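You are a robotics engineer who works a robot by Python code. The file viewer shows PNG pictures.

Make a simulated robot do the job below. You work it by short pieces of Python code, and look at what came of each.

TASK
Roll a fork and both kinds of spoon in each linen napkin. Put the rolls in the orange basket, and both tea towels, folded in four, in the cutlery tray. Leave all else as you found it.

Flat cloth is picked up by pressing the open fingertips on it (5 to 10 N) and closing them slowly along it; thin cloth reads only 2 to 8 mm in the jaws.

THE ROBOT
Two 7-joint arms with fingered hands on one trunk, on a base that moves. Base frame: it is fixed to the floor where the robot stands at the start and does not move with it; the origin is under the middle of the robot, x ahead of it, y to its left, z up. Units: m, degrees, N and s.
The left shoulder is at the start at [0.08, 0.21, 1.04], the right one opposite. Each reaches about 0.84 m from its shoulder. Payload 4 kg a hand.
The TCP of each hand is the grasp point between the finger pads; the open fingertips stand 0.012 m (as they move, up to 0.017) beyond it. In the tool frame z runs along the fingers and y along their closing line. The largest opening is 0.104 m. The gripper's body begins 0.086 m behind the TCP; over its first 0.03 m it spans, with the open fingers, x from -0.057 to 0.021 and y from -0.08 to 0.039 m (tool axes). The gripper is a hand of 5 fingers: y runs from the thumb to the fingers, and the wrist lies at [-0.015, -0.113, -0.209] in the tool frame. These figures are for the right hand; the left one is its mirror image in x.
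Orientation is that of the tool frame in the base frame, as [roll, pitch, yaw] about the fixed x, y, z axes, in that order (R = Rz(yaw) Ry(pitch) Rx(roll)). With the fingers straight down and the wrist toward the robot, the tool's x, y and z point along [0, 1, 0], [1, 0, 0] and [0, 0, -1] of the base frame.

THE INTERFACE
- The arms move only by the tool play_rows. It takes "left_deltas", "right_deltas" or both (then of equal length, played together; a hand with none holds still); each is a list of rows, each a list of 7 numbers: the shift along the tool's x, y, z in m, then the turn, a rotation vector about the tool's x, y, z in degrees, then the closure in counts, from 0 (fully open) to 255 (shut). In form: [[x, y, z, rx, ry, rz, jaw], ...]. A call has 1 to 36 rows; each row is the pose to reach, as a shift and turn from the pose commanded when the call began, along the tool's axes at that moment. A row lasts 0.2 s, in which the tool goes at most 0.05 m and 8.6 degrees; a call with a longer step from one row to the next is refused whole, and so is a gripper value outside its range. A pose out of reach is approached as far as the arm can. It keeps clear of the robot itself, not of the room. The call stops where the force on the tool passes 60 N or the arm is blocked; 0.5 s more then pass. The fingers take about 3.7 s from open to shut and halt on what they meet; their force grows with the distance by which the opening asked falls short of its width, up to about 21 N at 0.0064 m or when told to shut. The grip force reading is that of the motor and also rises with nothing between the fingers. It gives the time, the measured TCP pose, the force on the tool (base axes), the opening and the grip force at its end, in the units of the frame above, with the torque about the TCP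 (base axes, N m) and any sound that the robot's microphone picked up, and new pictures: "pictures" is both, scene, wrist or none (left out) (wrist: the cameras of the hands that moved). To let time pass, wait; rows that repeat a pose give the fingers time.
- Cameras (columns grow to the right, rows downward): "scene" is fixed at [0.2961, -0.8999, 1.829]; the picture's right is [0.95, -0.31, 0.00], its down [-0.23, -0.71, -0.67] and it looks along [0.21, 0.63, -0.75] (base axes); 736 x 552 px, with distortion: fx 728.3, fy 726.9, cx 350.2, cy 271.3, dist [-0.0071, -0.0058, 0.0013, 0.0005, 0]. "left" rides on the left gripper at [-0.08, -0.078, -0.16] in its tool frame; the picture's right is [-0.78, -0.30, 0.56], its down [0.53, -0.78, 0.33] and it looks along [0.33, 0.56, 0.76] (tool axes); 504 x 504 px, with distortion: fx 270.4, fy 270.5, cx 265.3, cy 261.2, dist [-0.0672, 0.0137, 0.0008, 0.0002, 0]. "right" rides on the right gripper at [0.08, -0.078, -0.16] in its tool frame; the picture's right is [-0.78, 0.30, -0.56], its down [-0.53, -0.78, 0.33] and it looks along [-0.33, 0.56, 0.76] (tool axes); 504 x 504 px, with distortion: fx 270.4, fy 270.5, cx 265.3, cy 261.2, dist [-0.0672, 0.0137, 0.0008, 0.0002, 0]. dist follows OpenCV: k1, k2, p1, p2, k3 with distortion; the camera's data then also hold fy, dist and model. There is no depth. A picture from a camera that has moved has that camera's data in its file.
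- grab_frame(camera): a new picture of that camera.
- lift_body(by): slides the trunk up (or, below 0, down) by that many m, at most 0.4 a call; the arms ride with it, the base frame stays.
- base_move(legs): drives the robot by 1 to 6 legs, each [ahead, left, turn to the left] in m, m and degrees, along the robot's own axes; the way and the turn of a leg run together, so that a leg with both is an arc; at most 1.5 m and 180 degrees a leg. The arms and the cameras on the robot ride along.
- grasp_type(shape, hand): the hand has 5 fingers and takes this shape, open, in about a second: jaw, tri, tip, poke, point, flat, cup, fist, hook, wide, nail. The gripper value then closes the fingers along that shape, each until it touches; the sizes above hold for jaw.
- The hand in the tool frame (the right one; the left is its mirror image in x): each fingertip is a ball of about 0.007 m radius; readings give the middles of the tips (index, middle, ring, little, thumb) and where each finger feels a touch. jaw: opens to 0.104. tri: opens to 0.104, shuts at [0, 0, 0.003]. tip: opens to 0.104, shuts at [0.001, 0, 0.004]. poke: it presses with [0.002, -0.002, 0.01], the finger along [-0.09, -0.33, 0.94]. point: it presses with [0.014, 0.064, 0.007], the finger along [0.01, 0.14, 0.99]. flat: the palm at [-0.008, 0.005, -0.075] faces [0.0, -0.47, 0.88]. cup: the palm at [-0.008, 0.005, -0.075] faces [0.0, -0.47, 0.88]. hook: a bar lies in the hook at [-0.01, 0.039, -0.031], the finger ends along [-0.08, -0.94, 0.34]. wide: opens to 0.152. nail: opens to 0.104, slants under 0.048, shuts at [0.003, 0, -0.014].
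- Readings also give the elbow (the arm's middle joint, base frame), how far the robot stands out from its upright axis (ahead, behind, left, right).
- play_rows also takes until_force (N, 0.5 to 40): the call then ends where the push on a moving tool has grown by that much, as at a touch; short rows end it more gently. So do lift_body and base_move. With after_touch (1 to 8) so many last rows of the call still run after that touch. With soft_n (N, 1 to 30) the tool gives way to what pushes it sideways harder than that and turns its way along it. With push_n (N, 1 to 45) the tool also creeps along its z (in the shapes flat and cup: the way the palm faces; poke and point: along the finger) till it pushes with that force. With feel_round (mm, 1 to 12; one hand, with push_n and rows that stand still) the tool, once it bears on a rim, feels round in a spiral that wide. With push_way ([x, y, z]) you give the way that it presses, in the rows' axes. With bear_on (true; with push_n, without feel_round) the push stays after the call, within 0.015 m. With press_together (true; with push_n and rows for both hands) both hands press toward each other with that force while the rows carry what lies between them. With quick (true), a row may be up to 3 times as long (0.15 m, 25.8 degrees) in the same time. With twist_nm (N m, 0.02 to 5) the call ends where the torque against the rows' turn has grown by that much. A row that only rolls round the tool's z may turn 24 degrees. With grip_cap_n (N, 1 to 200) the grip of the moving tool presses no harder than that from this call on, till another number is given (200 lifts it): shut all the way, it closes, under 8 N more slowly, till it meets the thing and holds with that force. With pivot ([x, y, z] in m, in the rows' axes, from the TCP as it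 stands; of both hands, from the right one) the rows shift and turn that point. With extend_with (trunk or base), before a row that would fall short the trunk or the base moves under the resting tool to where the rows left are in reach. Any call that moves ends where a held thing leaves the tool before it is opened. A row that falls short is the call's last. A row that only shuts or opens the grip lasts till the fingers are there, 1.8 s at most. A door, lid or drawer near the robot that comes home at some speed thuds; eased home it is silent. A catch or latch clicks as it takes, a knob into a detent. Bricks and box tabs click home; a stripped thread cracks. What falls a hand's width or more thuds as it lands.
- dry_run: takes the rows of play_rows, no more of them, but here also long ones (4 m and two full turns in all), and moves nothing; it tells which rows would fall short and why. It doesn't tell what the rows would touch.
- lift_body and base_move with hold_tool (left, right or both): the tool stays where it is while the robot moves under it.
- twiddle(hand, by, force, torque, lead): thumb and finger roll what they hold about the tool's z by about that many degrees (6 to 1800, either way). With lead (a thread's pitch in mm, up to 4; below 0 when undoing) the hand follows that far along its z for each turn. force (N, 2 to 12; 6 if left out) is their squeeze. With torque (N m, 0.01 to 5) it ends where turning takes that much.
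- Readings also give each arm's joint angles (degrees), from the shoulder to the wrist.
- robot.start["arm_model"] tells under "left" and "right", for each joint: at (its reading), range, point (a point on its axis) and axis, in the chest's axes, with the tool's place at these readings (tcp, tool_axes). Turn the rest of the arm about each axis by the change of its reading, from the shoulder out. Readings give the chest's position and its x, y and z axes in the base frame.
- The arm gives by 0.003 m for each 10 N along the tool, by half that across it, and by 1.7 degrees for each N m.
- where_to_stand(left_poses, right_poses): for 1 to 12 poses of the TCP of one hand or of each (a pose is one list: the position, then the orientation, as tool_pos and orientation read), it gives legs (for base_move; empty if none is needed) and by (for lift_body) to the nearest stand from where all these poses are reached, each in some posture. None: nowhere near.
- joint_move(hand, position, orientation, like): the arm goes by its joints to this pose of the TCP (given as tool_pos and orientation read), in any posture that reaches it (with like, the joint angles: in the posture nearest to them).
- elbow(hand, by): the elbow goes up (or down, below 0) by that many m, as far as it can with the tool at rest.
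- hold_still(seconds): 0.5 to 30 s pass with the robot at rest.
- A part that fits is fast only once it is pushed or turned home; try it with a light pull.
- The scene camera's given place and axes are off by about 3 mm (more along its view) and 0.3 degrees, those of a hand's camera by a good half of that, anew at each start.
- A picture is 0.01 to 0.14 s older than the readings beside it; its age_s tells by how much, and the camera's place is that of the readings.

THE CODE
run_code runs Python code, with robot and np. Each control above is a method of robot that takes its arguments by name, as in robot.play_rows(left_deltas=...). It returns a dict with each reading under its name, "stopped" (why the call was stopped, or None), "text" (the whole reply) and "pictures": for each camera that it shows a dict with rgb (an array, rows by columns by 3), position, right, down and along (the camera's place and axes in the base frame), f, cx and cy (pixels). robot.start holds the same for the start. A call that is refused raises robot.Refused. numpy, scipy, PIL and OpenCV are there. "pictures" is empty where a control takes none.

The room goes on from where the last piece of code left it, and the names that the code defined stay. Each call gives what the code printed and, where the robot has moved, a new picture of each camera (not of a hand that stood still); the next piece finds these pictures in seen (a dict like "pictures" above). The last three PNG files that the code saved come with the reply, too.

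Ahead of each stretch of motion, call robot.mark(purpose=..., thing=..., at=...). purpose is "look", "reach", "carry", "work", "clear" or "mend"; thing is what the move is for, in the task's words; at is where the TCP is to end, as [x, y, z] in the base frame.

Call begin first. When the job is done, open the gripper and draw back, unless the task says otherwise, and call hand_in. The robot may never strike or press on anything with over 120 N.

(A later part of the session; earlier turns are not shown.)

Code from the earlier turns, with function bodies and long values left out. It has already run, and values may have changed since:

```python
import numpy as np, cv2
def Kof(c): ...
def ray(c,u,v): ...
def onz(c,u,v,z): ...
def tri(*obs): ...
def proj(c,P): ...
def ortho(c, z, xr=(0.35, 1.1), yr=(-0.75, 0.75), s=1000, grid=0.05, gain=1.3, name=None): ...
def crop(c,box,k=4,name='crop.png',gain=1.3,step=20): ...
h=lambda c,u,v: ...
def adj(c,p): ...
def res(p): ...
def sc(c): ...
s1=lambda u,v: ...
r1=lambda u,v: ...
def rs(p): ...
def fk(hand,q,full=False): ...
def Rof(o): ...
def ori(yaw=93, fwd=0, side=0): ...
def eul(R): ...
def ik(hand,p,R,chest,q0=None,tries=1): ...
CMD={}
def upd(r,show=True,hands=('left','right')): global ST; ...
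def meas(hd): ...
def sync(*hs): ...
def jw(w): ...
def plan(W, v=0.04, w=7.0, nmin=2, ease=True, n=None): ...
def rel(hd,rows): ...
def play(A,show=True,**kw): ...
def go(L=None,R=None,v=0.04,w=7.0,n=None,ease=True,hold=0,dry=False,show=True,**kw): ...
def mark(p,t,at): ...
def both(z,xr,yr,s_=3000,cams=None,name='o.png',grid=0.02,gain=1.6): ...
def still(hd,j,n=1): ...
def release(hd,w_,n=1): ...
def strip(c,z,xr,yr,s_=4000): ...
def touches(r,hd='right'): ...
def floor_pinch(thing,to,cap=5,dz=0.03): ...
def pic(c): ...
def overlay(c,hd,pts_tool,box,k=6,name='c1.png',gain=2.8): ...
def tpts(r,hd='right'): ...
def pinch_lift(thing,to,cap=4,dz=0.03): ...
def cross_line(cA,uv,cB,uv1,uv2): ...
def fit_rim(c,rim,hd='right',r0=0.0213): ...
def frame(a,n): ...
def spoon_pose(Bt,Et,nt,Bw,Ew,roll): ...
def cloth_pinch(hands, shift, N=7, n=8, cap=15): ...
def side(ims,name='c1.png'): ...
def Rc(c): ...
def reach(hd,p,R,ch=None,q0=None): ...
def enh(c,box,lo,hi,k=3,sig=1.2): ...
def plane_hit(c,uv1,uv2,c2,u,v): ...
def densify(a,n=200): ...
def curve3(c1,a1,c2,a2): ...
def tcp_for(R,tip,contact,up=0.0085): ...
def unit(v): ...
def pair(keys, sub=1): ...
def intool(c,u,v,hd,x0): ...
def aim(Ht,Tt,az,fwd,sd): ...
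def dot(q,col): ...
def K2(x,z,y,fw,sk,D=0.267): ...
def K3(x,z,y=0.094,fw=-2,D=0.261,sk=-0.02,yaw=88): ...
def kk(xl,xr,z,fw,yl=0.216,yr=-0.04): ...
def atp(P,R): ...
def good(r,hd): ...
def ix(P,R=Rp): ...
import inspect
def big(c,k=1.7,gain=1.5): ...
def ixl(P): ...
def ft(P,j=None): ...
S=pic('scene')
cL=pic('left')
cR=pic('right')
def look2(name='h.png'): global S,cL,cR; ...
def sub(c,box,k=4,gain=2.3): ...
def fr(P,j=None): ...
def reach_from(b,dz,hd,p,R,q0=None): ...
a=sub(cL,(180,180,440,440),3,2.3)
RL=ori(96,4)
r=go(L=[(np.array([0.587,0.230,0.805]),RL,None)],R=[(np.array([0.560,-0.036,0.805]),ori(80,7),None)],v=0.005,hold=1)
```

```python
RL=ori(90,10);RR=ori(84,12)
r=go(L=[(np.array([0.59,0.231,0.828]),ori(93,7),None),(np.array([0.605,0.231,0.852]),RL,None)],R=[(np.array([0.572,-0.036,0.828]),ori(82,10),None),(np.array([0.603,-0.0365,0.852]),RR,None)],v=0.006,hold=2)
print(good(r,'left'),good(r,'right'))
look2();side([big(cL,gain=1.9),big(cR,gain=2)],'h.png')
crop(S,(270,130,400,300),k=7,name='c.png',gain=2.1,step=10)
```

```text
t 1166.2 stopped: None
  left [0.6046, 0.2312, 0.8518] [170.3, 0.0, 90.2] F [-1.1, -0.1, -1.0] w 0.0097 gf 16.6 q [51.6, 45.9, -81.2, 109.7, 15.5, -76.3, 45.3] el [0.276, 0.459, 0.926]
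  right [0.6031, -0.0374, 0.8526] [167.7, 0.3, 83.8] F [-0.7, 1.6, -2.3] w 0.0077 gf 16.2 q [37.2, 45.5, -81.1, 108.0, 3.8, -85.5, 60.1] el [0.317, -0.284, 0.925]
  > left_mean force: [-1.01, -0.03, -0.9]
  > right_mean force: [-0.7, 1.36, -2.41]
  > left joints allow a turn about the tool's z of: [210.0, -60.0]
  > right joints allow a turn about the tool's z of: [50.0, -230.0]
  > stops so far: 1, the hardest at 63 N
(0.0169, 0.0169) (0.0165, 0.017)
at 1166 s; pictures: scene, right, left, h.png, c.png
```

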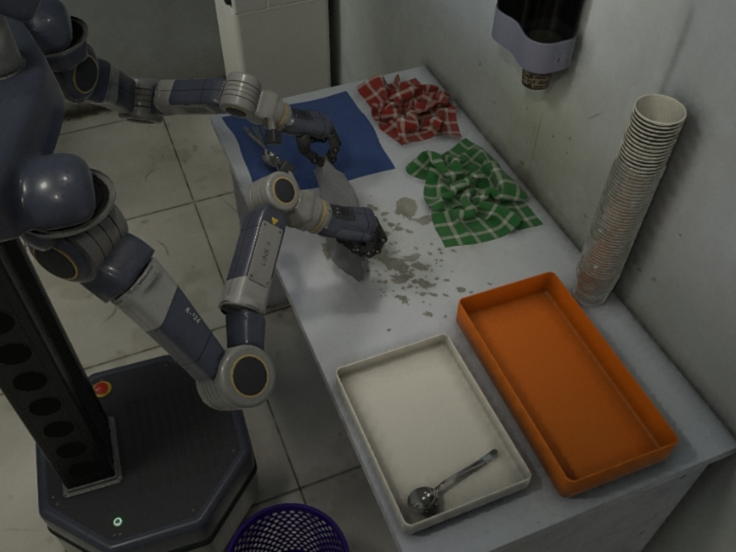

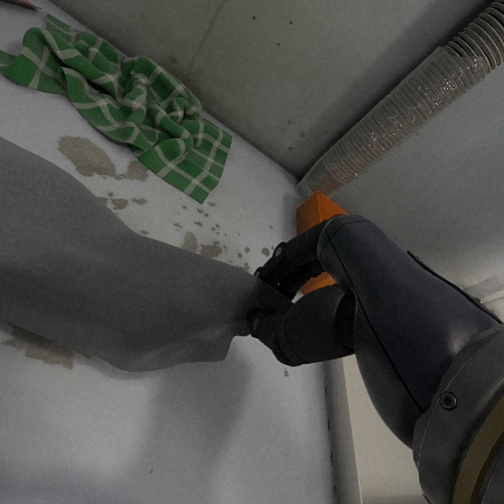

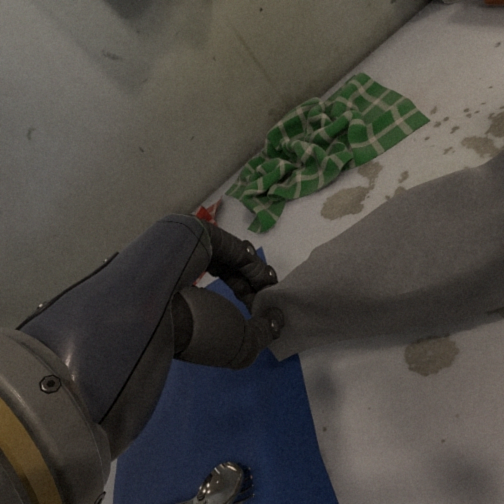

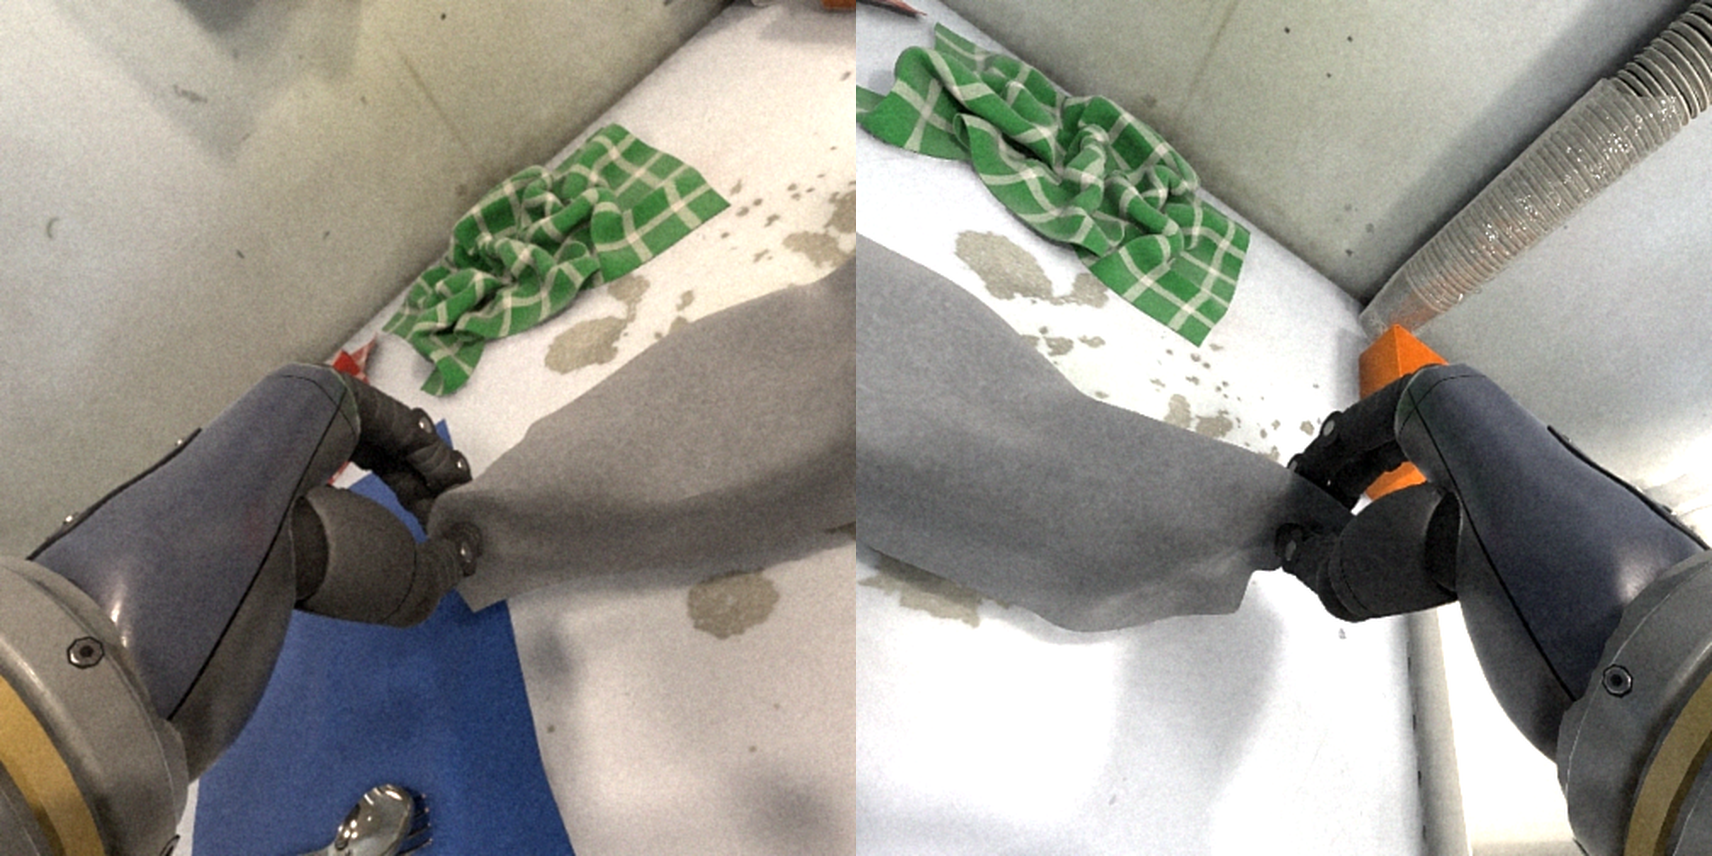

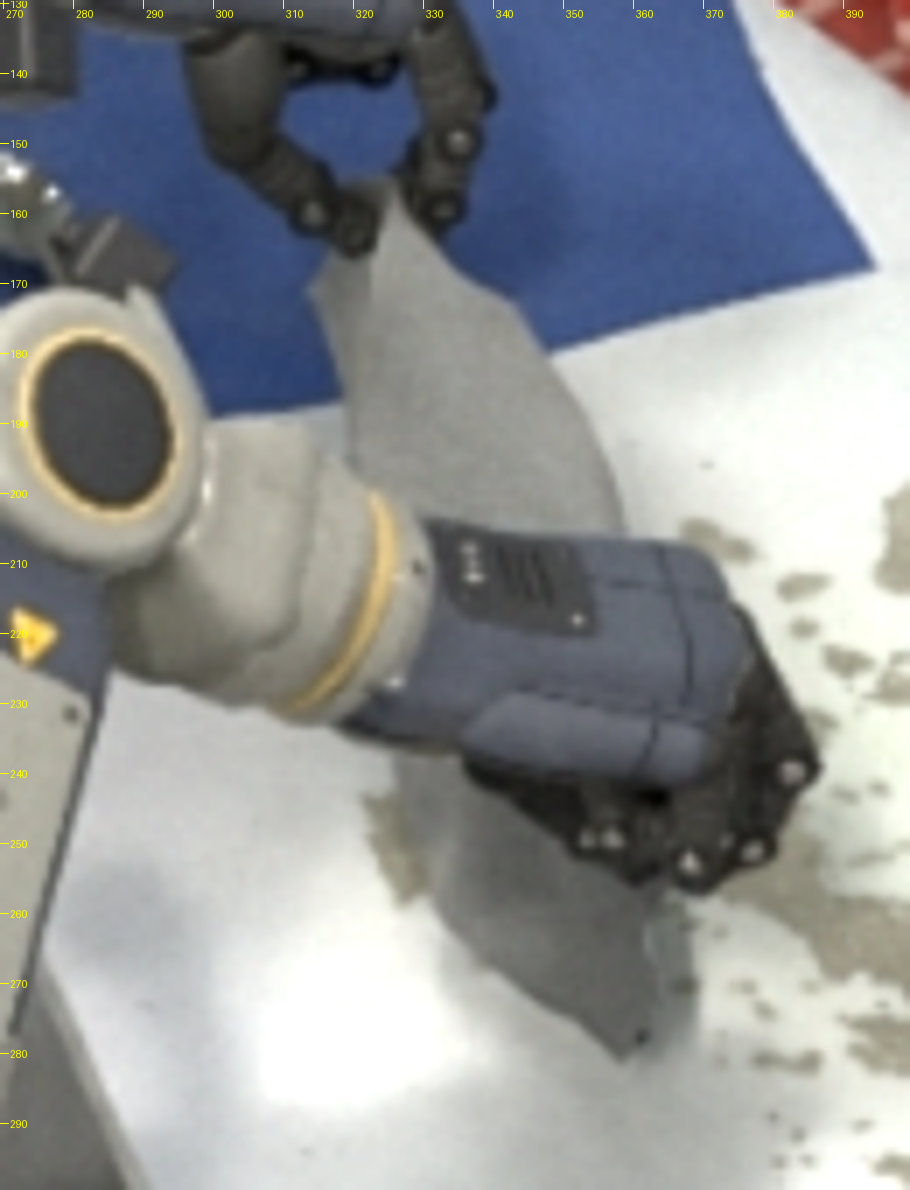

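```python
mark('carry','grey roll',[0.80,0.08,0.925])
RL=ori(88,24);RR=ori(90,24)
r=go(L=[(np.array([0.595,0.222,0.925]),RL,None)],R=[(np.array([0.595,-0.0455,0.925]),RR,None)],v=0.014,w=3,show=False)
print(r['stopped'],good(r,'left'),good(r,'right'),r['left_tool_pos'],r['right_tool_pos'])
if not r['stopped']:
    r=robot.base_move(legs=[[0.190,0.076,-18]]);upd(r);sync()
    print(r['robot x, y, heading'],good(r,'left'),good(r,'right'))
look2();side([big(cL,gain=1.9),big(cR,gain=2)],'h.png')
```

```text
None (0.0169, 0.0169) (0.0165, 0.017) [0.5945, 0.2218, 0.9246] [0.5945, -0.0456, 0.9253]
t 1170.5 stopped: None
  left [0.8127, 0.0981, 0.9236] [156.2, 0.2, 69.7] F [-1.0, 0.6, 0.7] w 0.0097 gf 15.8 q [55.6, 45.9, -83.0, 121.8, 6.8, -74.6, 47.4] el [0.574, 0.435, 0.927]
  right [0.7289, -0.1557, 0.9246] [155.9, 0.1, 71.6] F [-0.6, 1.6, -2.8] w 0.0077 gf 15.6 q [44.5, 47.8, -82.8, 120.2, 0.6, -82.3, 56.3] el [0.37, -0.315, 0.935]
  > stops so far: 1, the hardest at 63 N
[0.2751, 0.114, -18.2] (0.0176, 0.0178) (0.0157, 0.0161)
at 1171 s; pictures: scene, right, left, h.png
```

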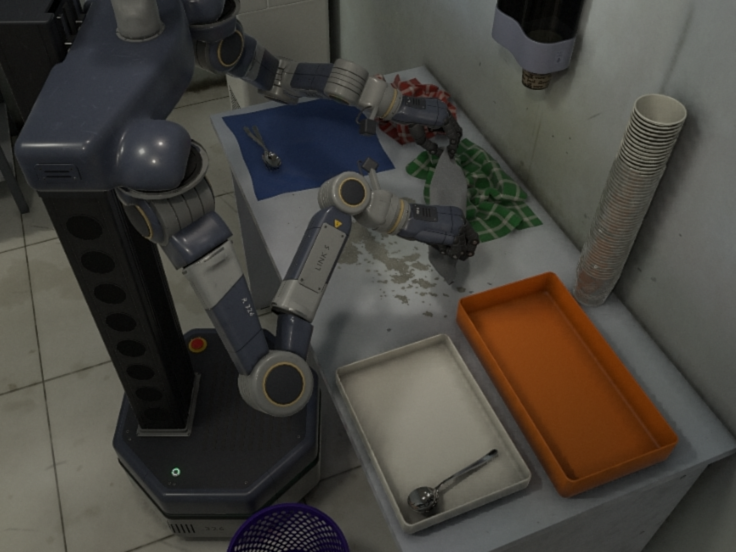

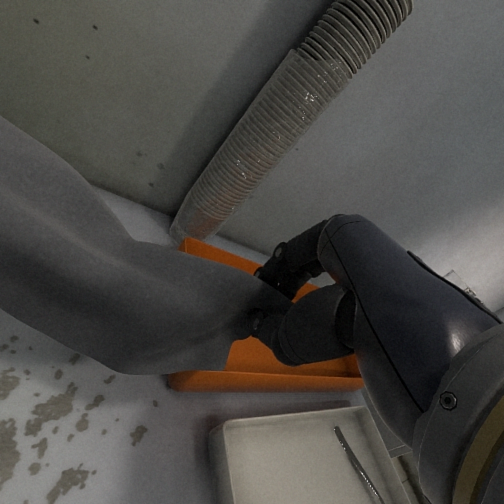

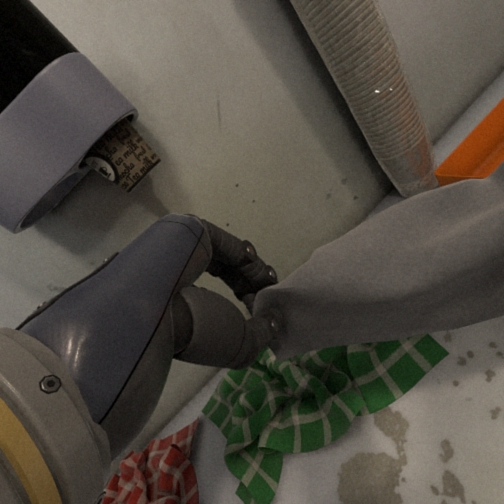

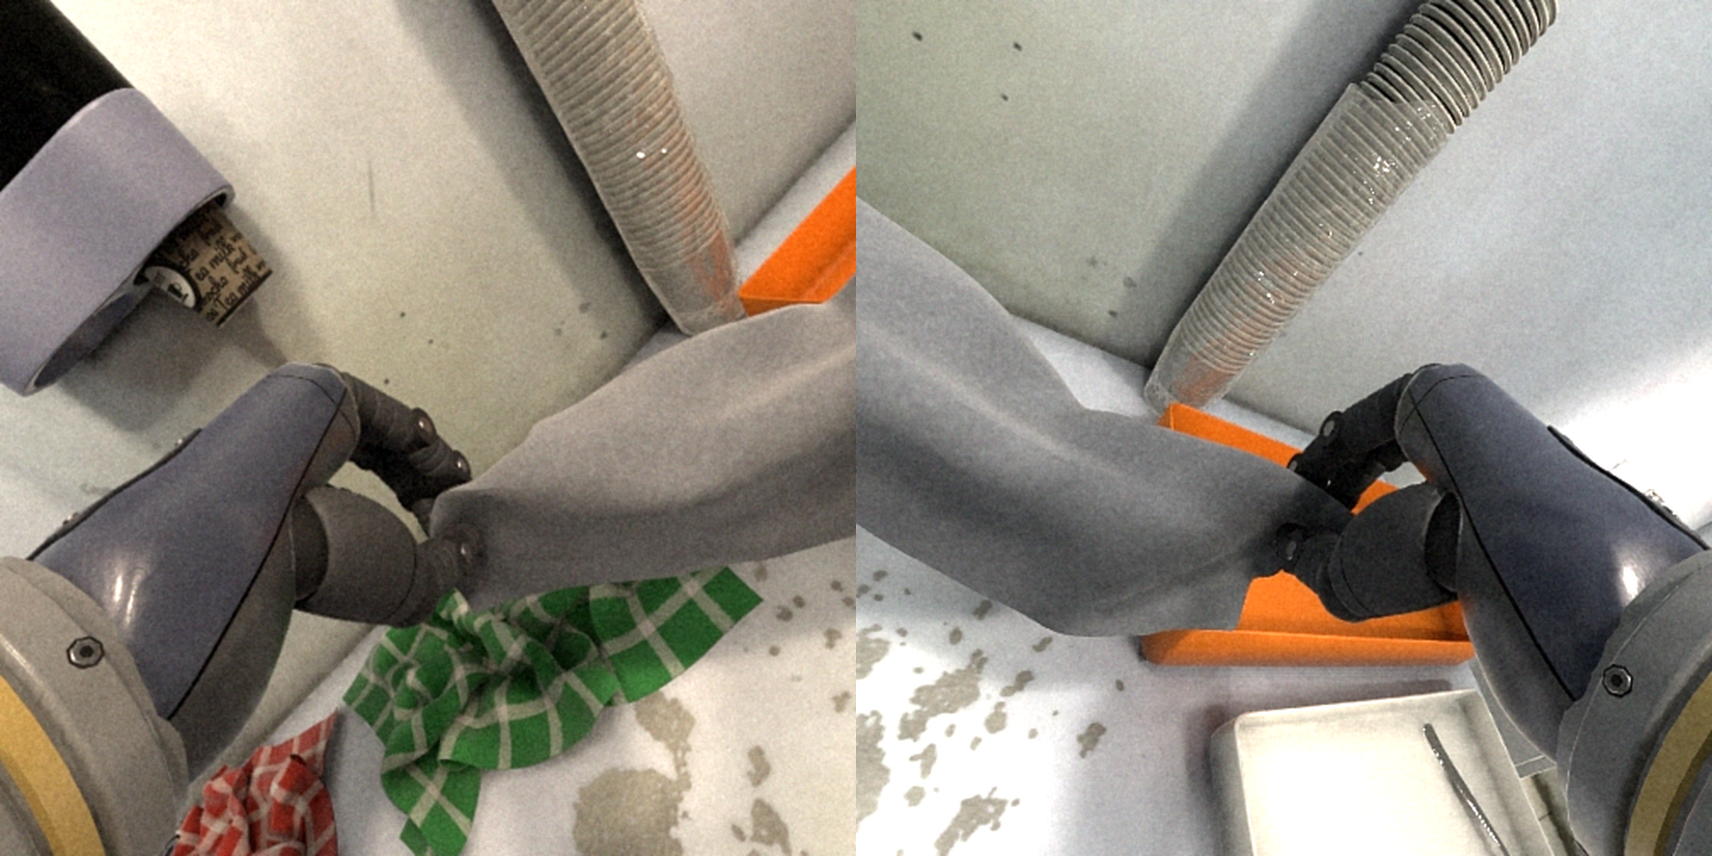

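```python
for uv in [(459,300),(551,274),(676,440),(565,483)]: print(onz(S,*uv,0.808).round(3))
print('cups',onz(S,590,303,0.75).round(3))
RL=ori(70,22);RR=ori(76,22)
A_=lambda z,dx: ((np.array([0.893+dx,-0.207,z]),RL,None),(np.array([0.905+dx,-0.474,z]),RR,None))
Lw=[(np.array([0.835,-0.08,0.925]),RL,None),A_(0.915,0)[0]];Rw=[(np.array([0.80,-0.345,0.925]),RR,None),A_(0.915,0)[1]]
go(L=Lw+[A_(0.84,0)[0],A_(0.80,-0.025)[0],A_(0.783,-0.025)[0]],R=Rw+[A_(0.84,0)[1],A_(0.80,-0.025)[1],A_(0.783,-0.025)[1]],v=0.025,dry=True);
```

```text
[ 0.74  -0.167  0.808]
[ 0.928 -0.163  0.808]
[ 0.947 -0.531  0.808]
[ 0.748 -0.54   0.808]
cups [ 0.999 -0.21   0.75 ]
23 rows; every row is in reach
left fingertips at the last pose, as now bent (base frame): [[0.877, -0.219, 0.785], [0.881, -0.202, 0.784], [0.849, -0.173, 0.843], [0.85, -0.161, 0.846], [0.864, -0.207, 0.782]]
right fingertips at the last pose, as now bent (base frame): [[0.891, -0.468, 0.785], [0.886, -0.485, 0.785], [0.846, -0.491, 0.842], [0.84, -0.502, 0.846], [0.876, -0.472, 0.781]]
at 1173 s; pictures: scene
```

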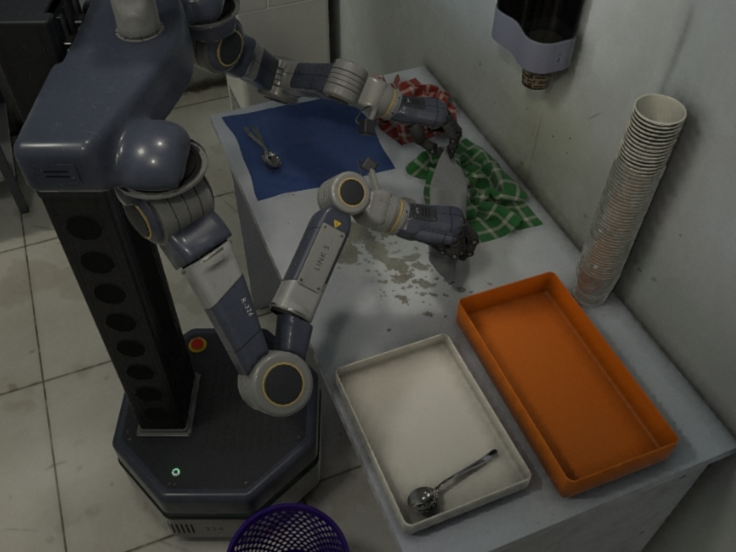

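```python
mark('carry','grey roll',[0.868,-0.207,0.785])
Lw=[(np.array([0.835,-0.08,0.925]),RL,None),A_(0.90,-0.006)[0]];Rw=[(np.array([0.80,-0.345,0.925]),RR,None),A_(0.90,-0.006)[1]]
r=go(L=Lw,R=Rw,v=0.018,w=3,hold=1)
print(good(r,'left'),good(r,'right'))
look2();side([big(cL,gain=1.7),big(cR,gain=1.8)],'h.png')
crop(S,(440,180,736,510),k=4,name='c.png',gain=1.7,step=20)
```

```text
t 1178.4 stopped: None
  left [0.8862, -0.2084, 0.8999] [157.7, -0.2, 70.1] F [0.2, 1.2, 0.3] w 0.0097 gf 16.0 q [-12.7, 67.4, -63.8, 52.4, 3.6, -64.6, 66.8] el [0.661, 0.164, 1.015]
  right [0.8977, -0.4743, 0.9001] [158.0, 0.0, 75.9] F [-0.4, 2.5, -3.2] w 0.0077 gf 15.6 q [39.0, 72.4, -67.5, 41.5, 70.2, -32.0, -10.0] el [0.424, -0.358, 1.04]
  > left joints allow a turn about the tool's z of: [100.0, -50.0]
  > right joints allow a turn about the tool's z of: [0.0, 0.0]
  > stops so far: 1, the hardest at 63 N
(0.0176, 0.0178) (0.0163, 0.0171)
at 1179 s; pictures: scene, right, left, h.png, c.png
```

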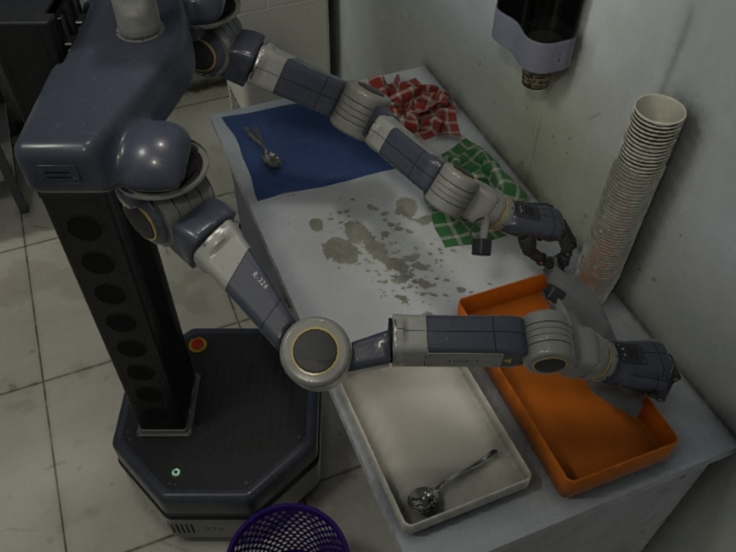

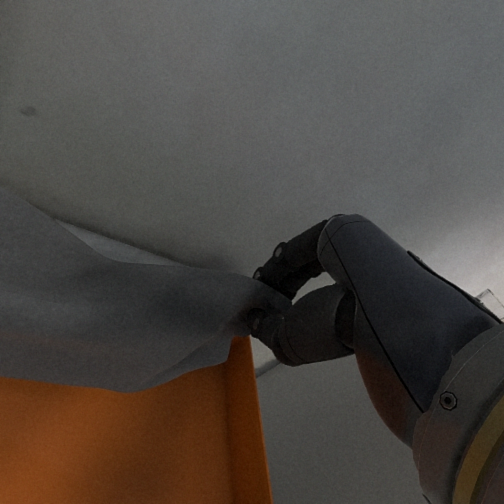

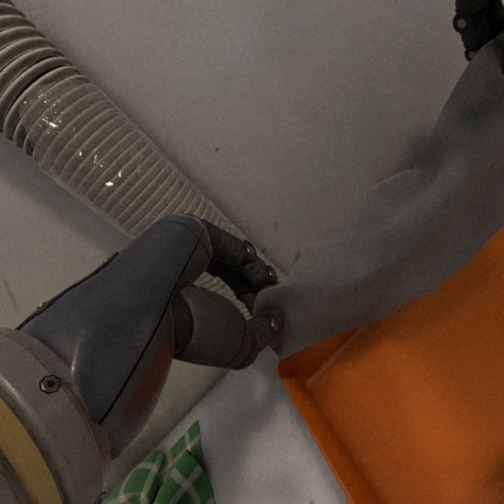

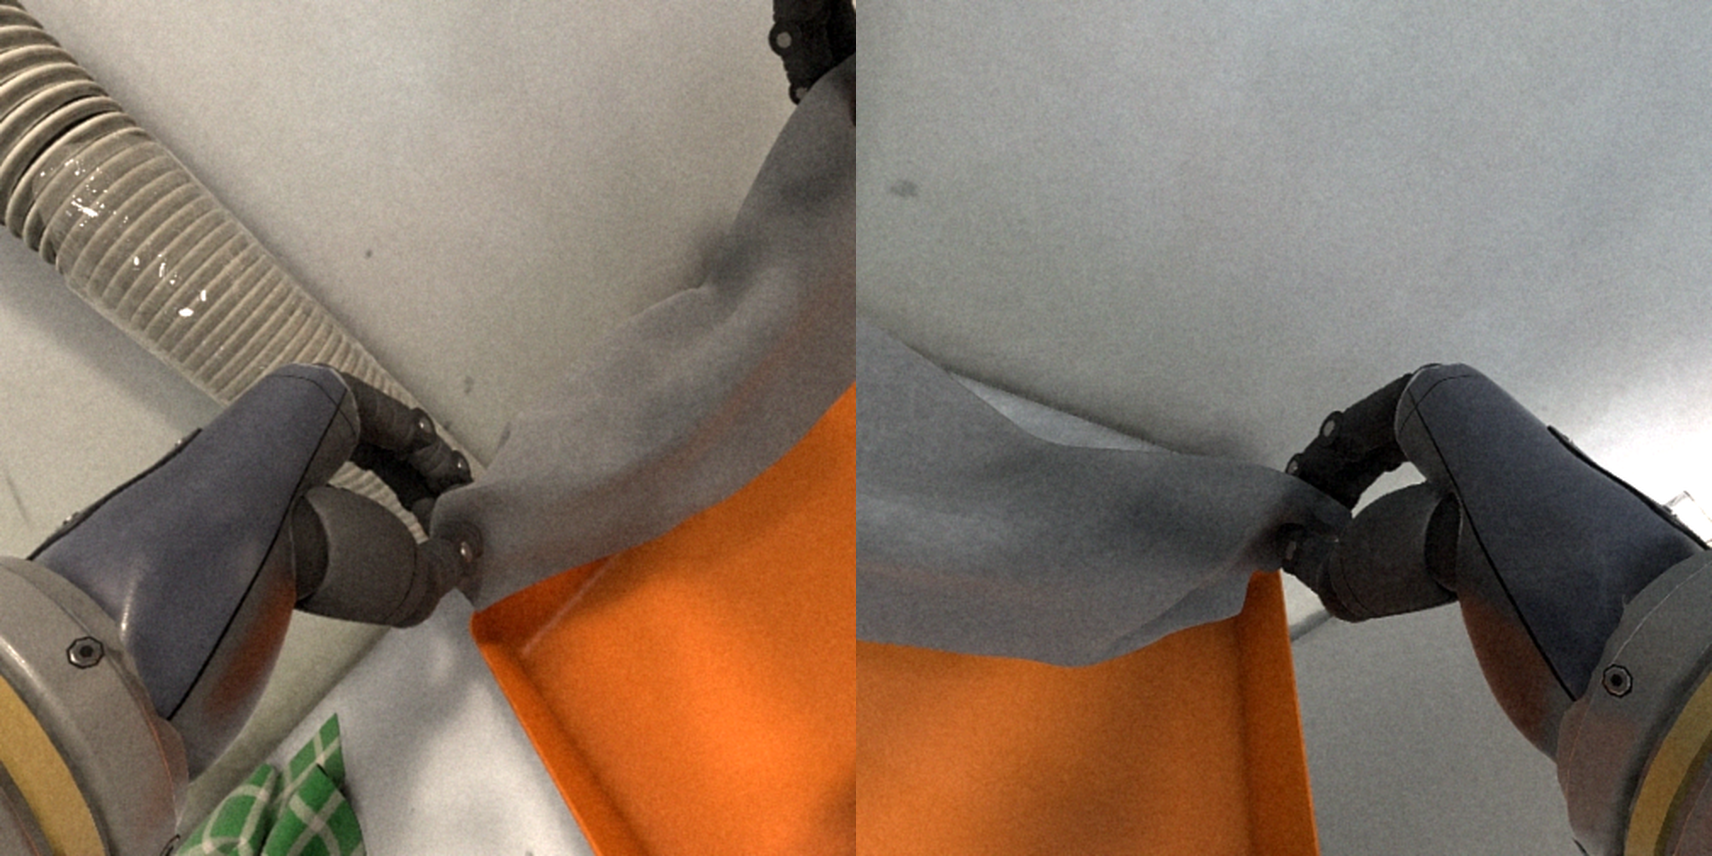

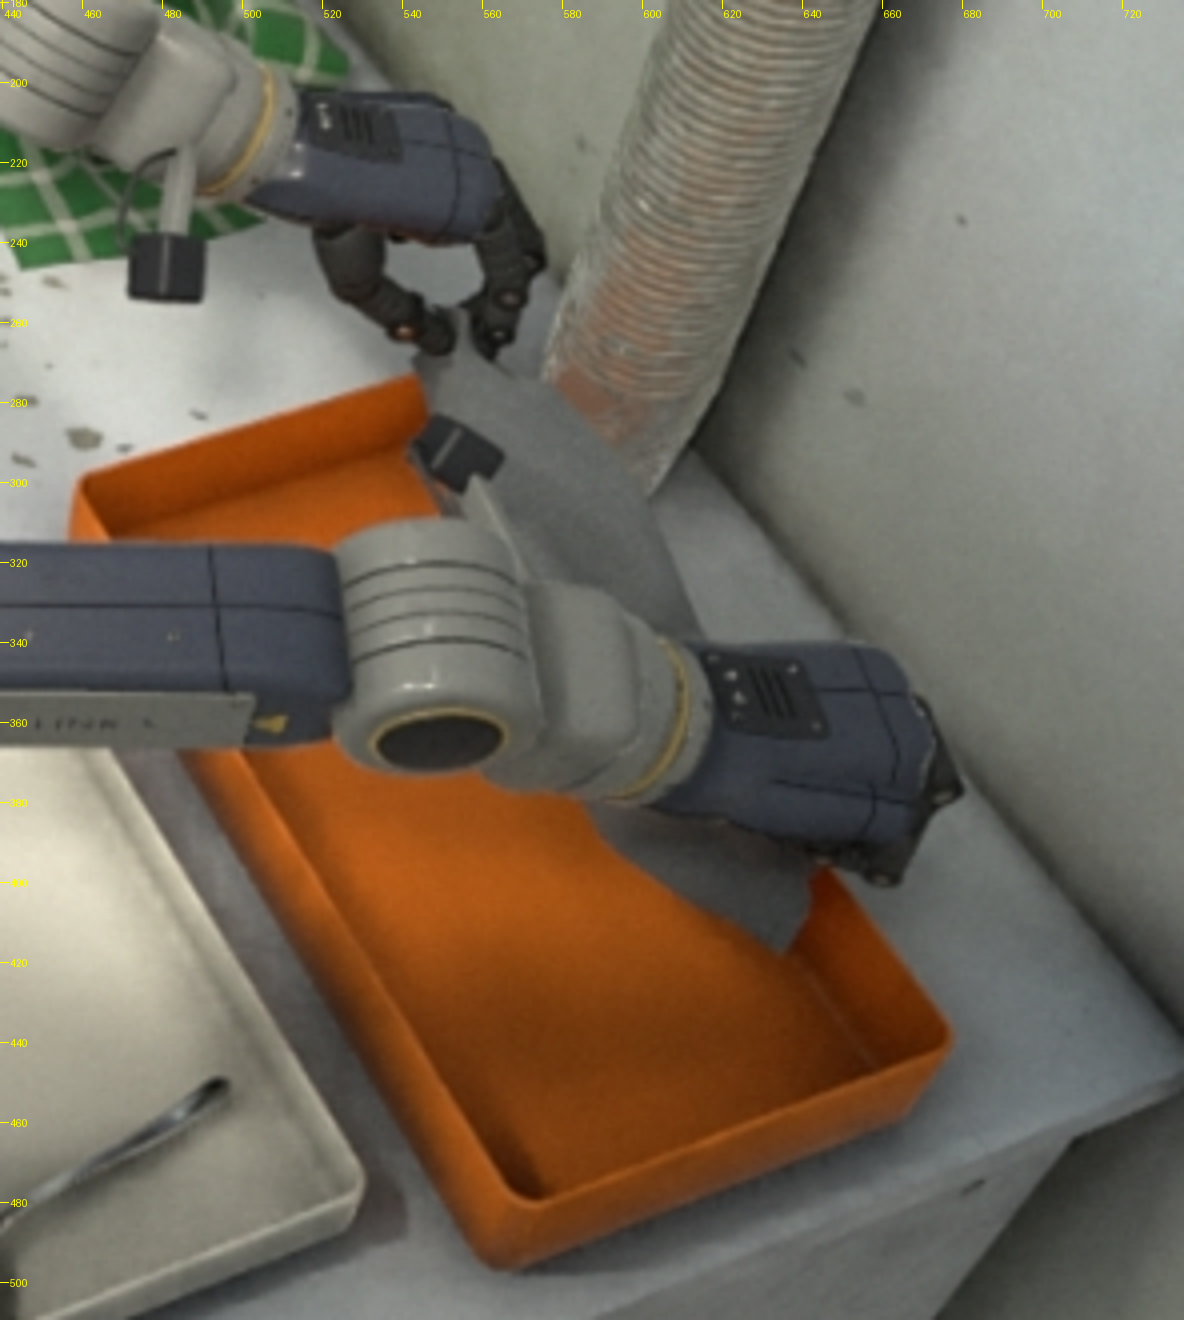

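```python
print('R corner',tri((S,634.5,418),(cR,226,362)))
print('L corner',tri((S,542,271),(cL,281,358)))
print('mid',tri((S,591,391),(cR,135,392)))
print('far kink',tri((cL,415,169),(cR,118,262)))
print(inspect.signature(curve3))
try:
    print(curve3(cR,[(5,378),(60,384),(100,389),(135,392),(180,377)],cL,[(400,308),(440,287),(470,262),(500,232)]))
except Exception as e: print(e)
both(0.808,(0.72,0.98),(-0.56,-0.14),s_=2000,cams=[cL,cR,S],name='o.png',grid=0.02,gain=1.7)
```

```text
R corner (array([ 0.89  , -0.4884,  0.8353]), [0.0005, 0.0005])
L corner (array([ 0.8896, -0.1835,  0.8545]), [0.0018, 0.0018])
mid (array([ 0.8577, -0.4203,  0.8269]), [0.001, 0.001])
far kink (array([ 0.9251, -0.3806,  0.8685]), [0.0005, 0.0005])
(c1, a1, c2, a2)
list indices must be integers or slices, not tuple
at 1179 s; pictures: o.png
```

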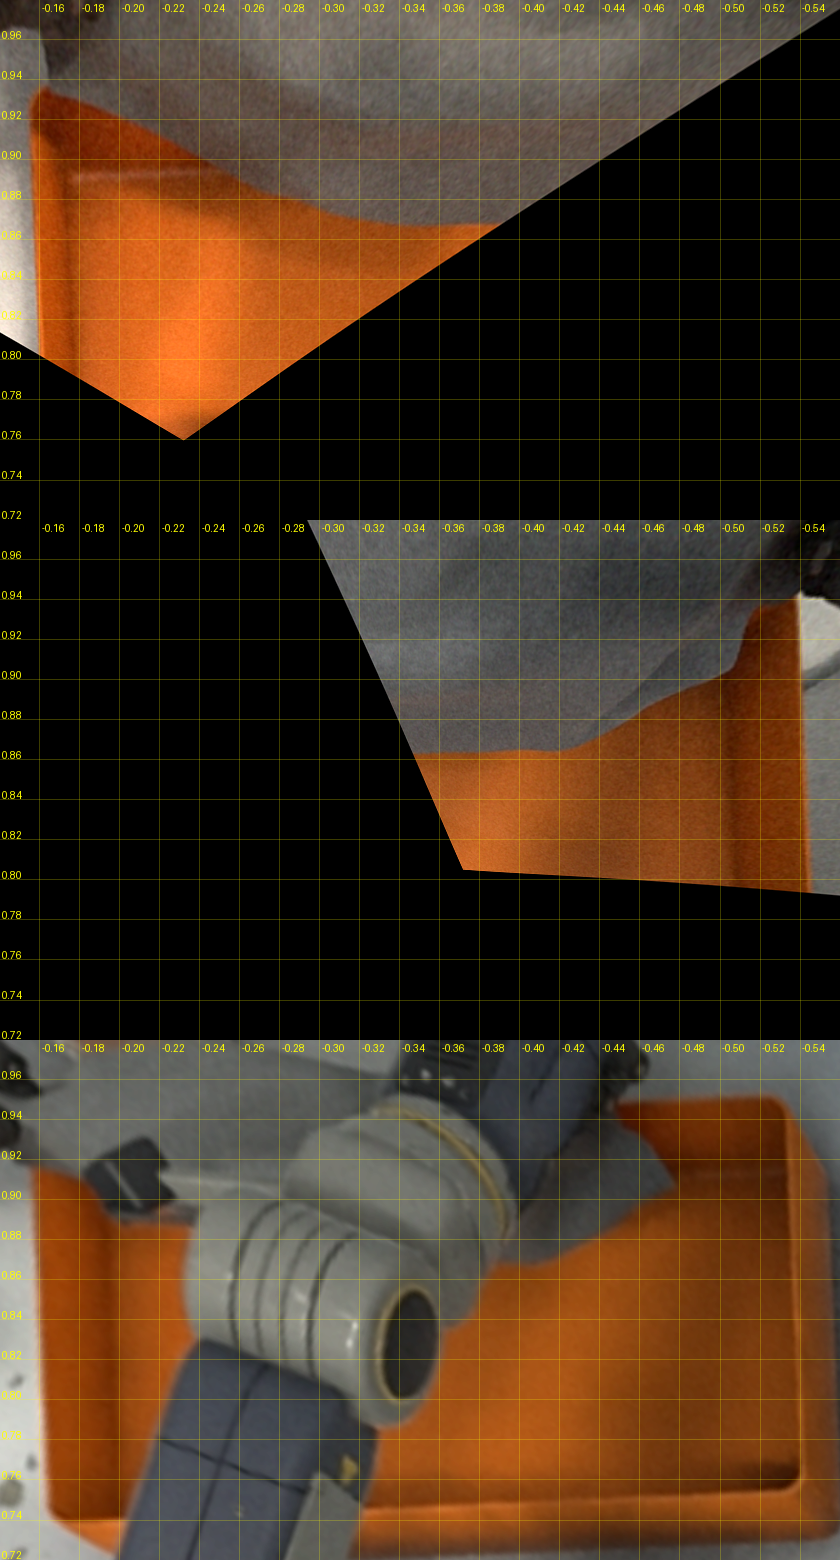

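```python
B_=lambda z,dx: ((np.array([0.894+dx,-0.211,z]),RL,None),(np.array([0.906+dx,-0.477,z]),RR,None))
pts=[B_(0.86,0),B_(0.828,0),B_(0.815,-0.016),B_(0.803,-0.028)]
r=go(L=[p[0] for p in pts],R=[p[1] for p in pts],v=0.007,hold=1)
print(good(r,'left'),good(r,'right'))
look2();side([big(cL,gain=1.7),big(cR,gain=1.8)],'h.png')
crop(S,(440,220,736,510),k=4,name='c.png',gain=1.7,step=20)
```

```text
t 1185.4 stopped: None
  left [0.8655, -0.2106, 0.8029] [157.7, -0.2, 70.1] F [0.1, -0.5, 1.1] w 0.0097 gf 16.3 q [-15.5, 59.9, -69.2, 46.1, -3.7, -57.6, 78.4] el [0.64, 0.163, 0.982]
  right [0.8771, -0.4771, 0.8034] [158.0, -0.1, 75.8] F [-0.1, 0.7, -0.8] w 0.0077 gf 16.2 q [39.0, 62.6, -66.3, 36.6, 76.1, -23.5, -24.0] el [0.413, -0.34, 0.993]
  > left joints allow a turn about the tool's z of: [50.0, -40.0]
  > right joints allow a turn about the tool's z of: [0.0, 0.0]
  > stops so far: 1, the hardest at 63 N
(0.0162, 0.0162) (0.0158, 0.0164)
at 1185 s; pictures: scene, right, left, h.png, c.png
```

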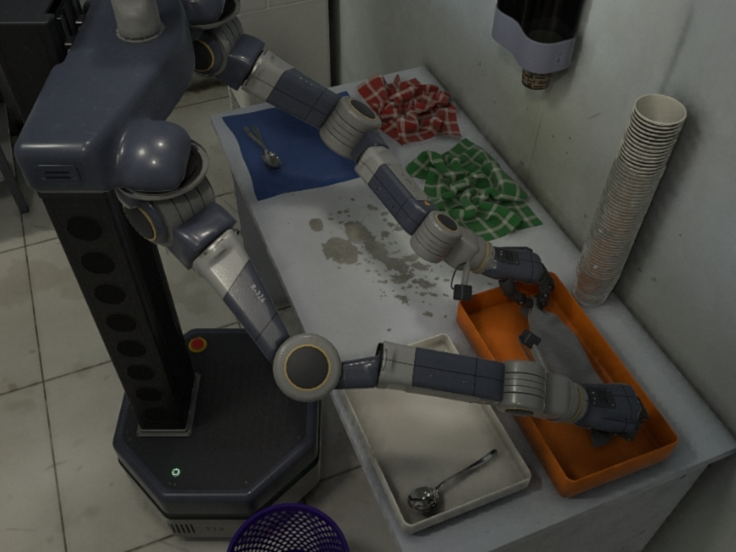

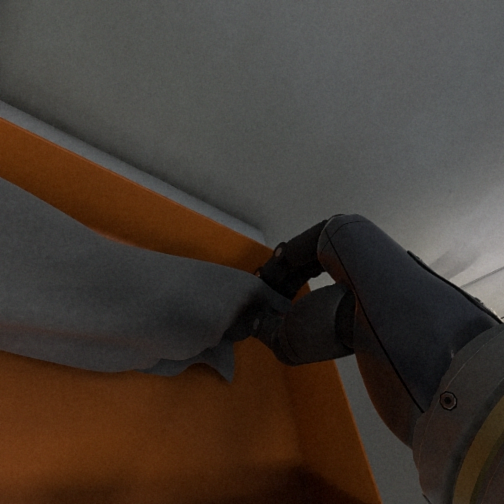

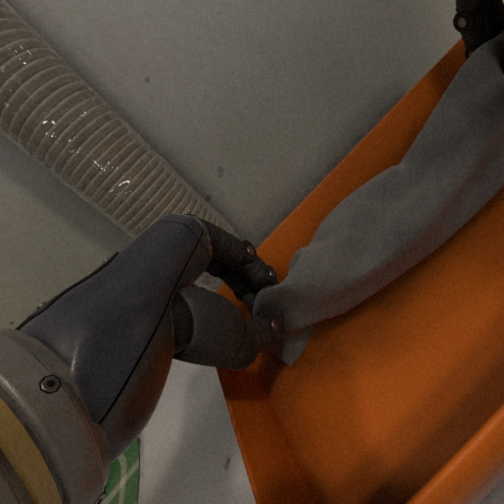

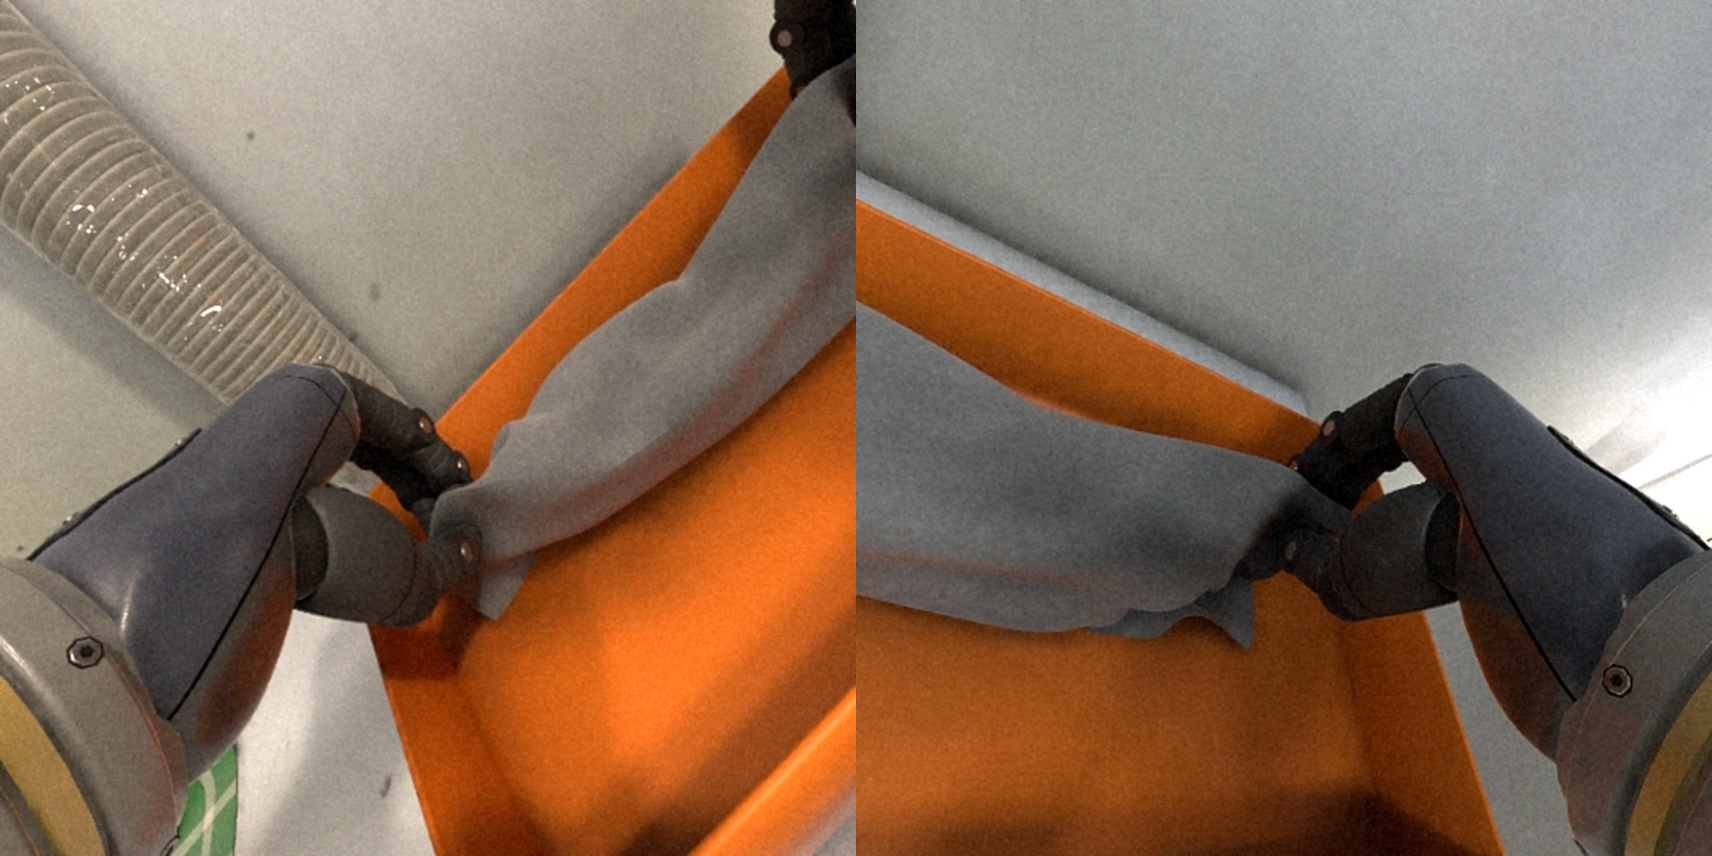

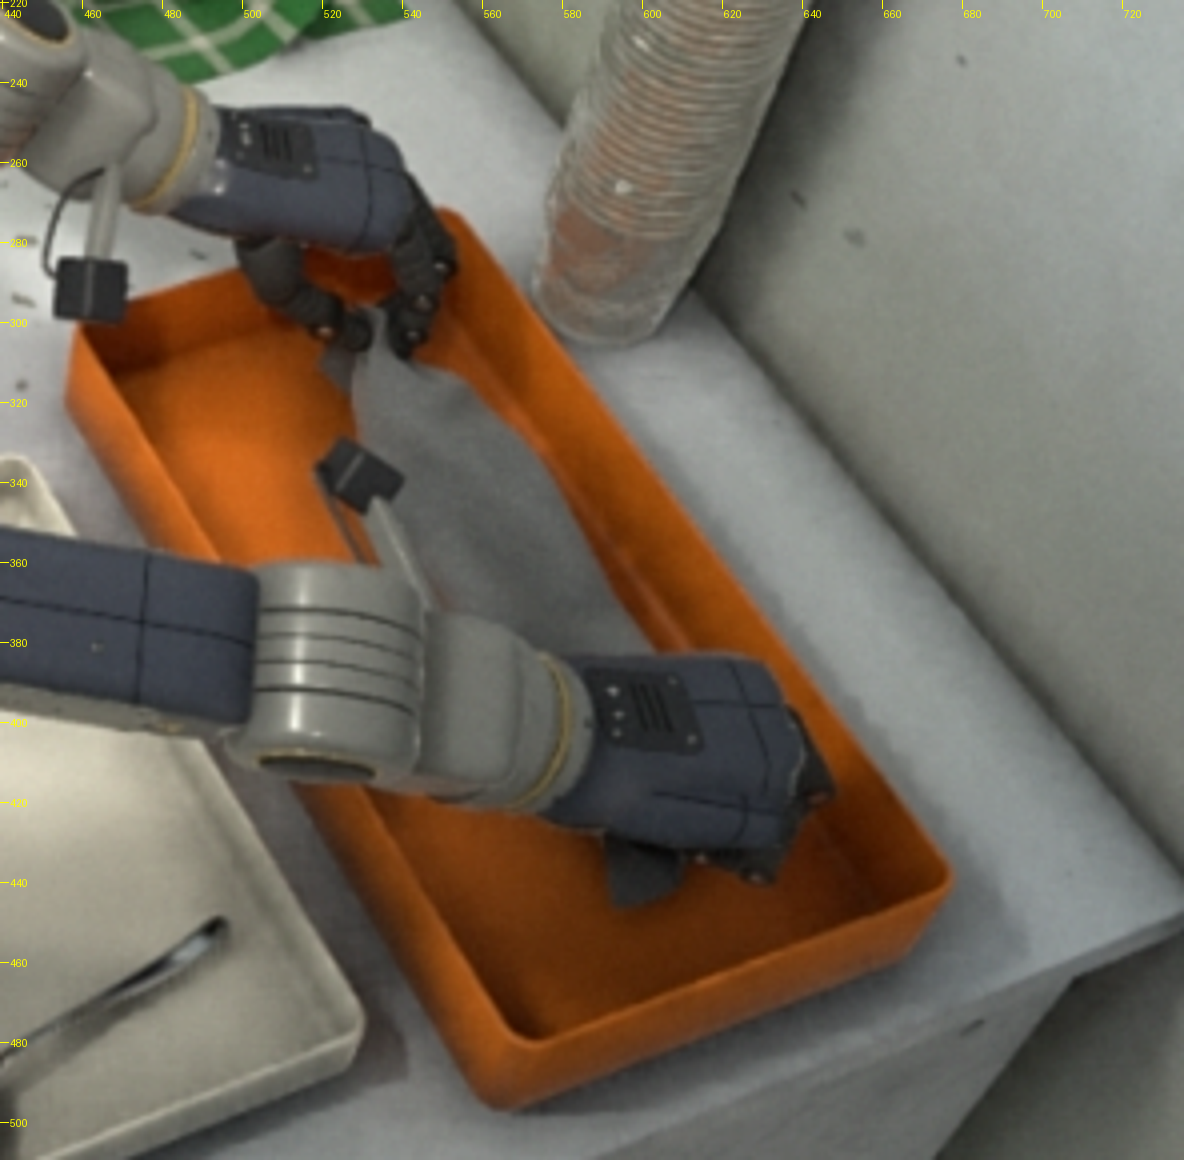

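```python
pts=[B_(0.795,-0.033),B_(0.786,-0.034)]
r=go(L=[p[0] for p in pts],R=[p[1] for p in pts],v=0.004,until_force=8)
mark('clear','grey roll',[0.80,-0.17,0.92])
if not r['stopped']:
    r=play({hd:[(*CMD[hd],jw(w_)) for w_ in (0.012,0.018,0.024,0.028)] for hd in('left','right')},show=False)
    r=go(L=[(CMD['left'][0]+[-0.003,0.004,0.035],RL,jw(0.03)),(np.array([0.82,-0.18,0.91]),ori(68,10),jw(0.04))],
         R=[(CMD['right'][0]+[-0.003,-0.003,0.035],RR,jw(0.03)),(np.array([0.82,-0.49,0.91]),ori(80,10),jw(0.04))],v=0.016)
look2();side([big(cL,gain=1.7),big(cR,gain=1.8)],'h.png')
both(0.768,(0.72,0.98),(-0.56,-0.14),s_=2200,cams=[cL,cR,S],name='o.png',grid=0.02,gain=1.9)
```

```text
t 1189.3 stopped: None
  left [0.8597, -0.2109, 0.7862] [157.7, -0.2, 70.0] F [-0.8, 0.4, 2.1] w 0.0097 gf 15.6 q [-16.4, 58.5, -69.5, 44.7, -5.5, -56.6, 80.4] el [0.635, 0.1619, 0.976]
  right [0.8705, -0.4772, 0.786] [158.0, -0.1, 75.8] F [0.4, 0.2, -0.1] w 0.0077 gf 15.8 q [39.2, 60.5, -65.2, 35.9, 77.7, -22.4, -27.9] el [0.409, -0.336, 0.984]
  > left joints allow a turn about the tool's z of: [50.0, -40.0]
  > right joints allow a turn about the tool's z of: [0.0, 0.0]
  > stops so far: 1, the hardest at 63 N
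t 1193.9 stopped: None
  left [0.8199, -0.1801, 0.9104] [169.8, -0.1, 67.9] F [1.3, 0.7, 0.3] w 0.0383 gf 0.1 q [-9.2, 66.9, -61.0, 66.2, 15.3, -79.9, 59.4] el [0.667, 0.18, 1.012]
  right [0.8185, -0.49, 0.9104] [169.9, -0.2, 79.8] F [-0.5, 1.1, -2.6] w 0.0403 gf 0.1 q [48.2, 75.6, -67.6, 48.7, 75.6, -50.4, -15.3] el [0.385, -0.382, 1.057]
  > left joints allow a turn about the tool's z of: [110.0, -70.0]
  > right joints allow a turn about the tool's z of: [100.0, -40.0]
  > stops so far: 1, the hardest at 63 N
at 1194 s; pictures: scene, right, left, h.png, o.png
```

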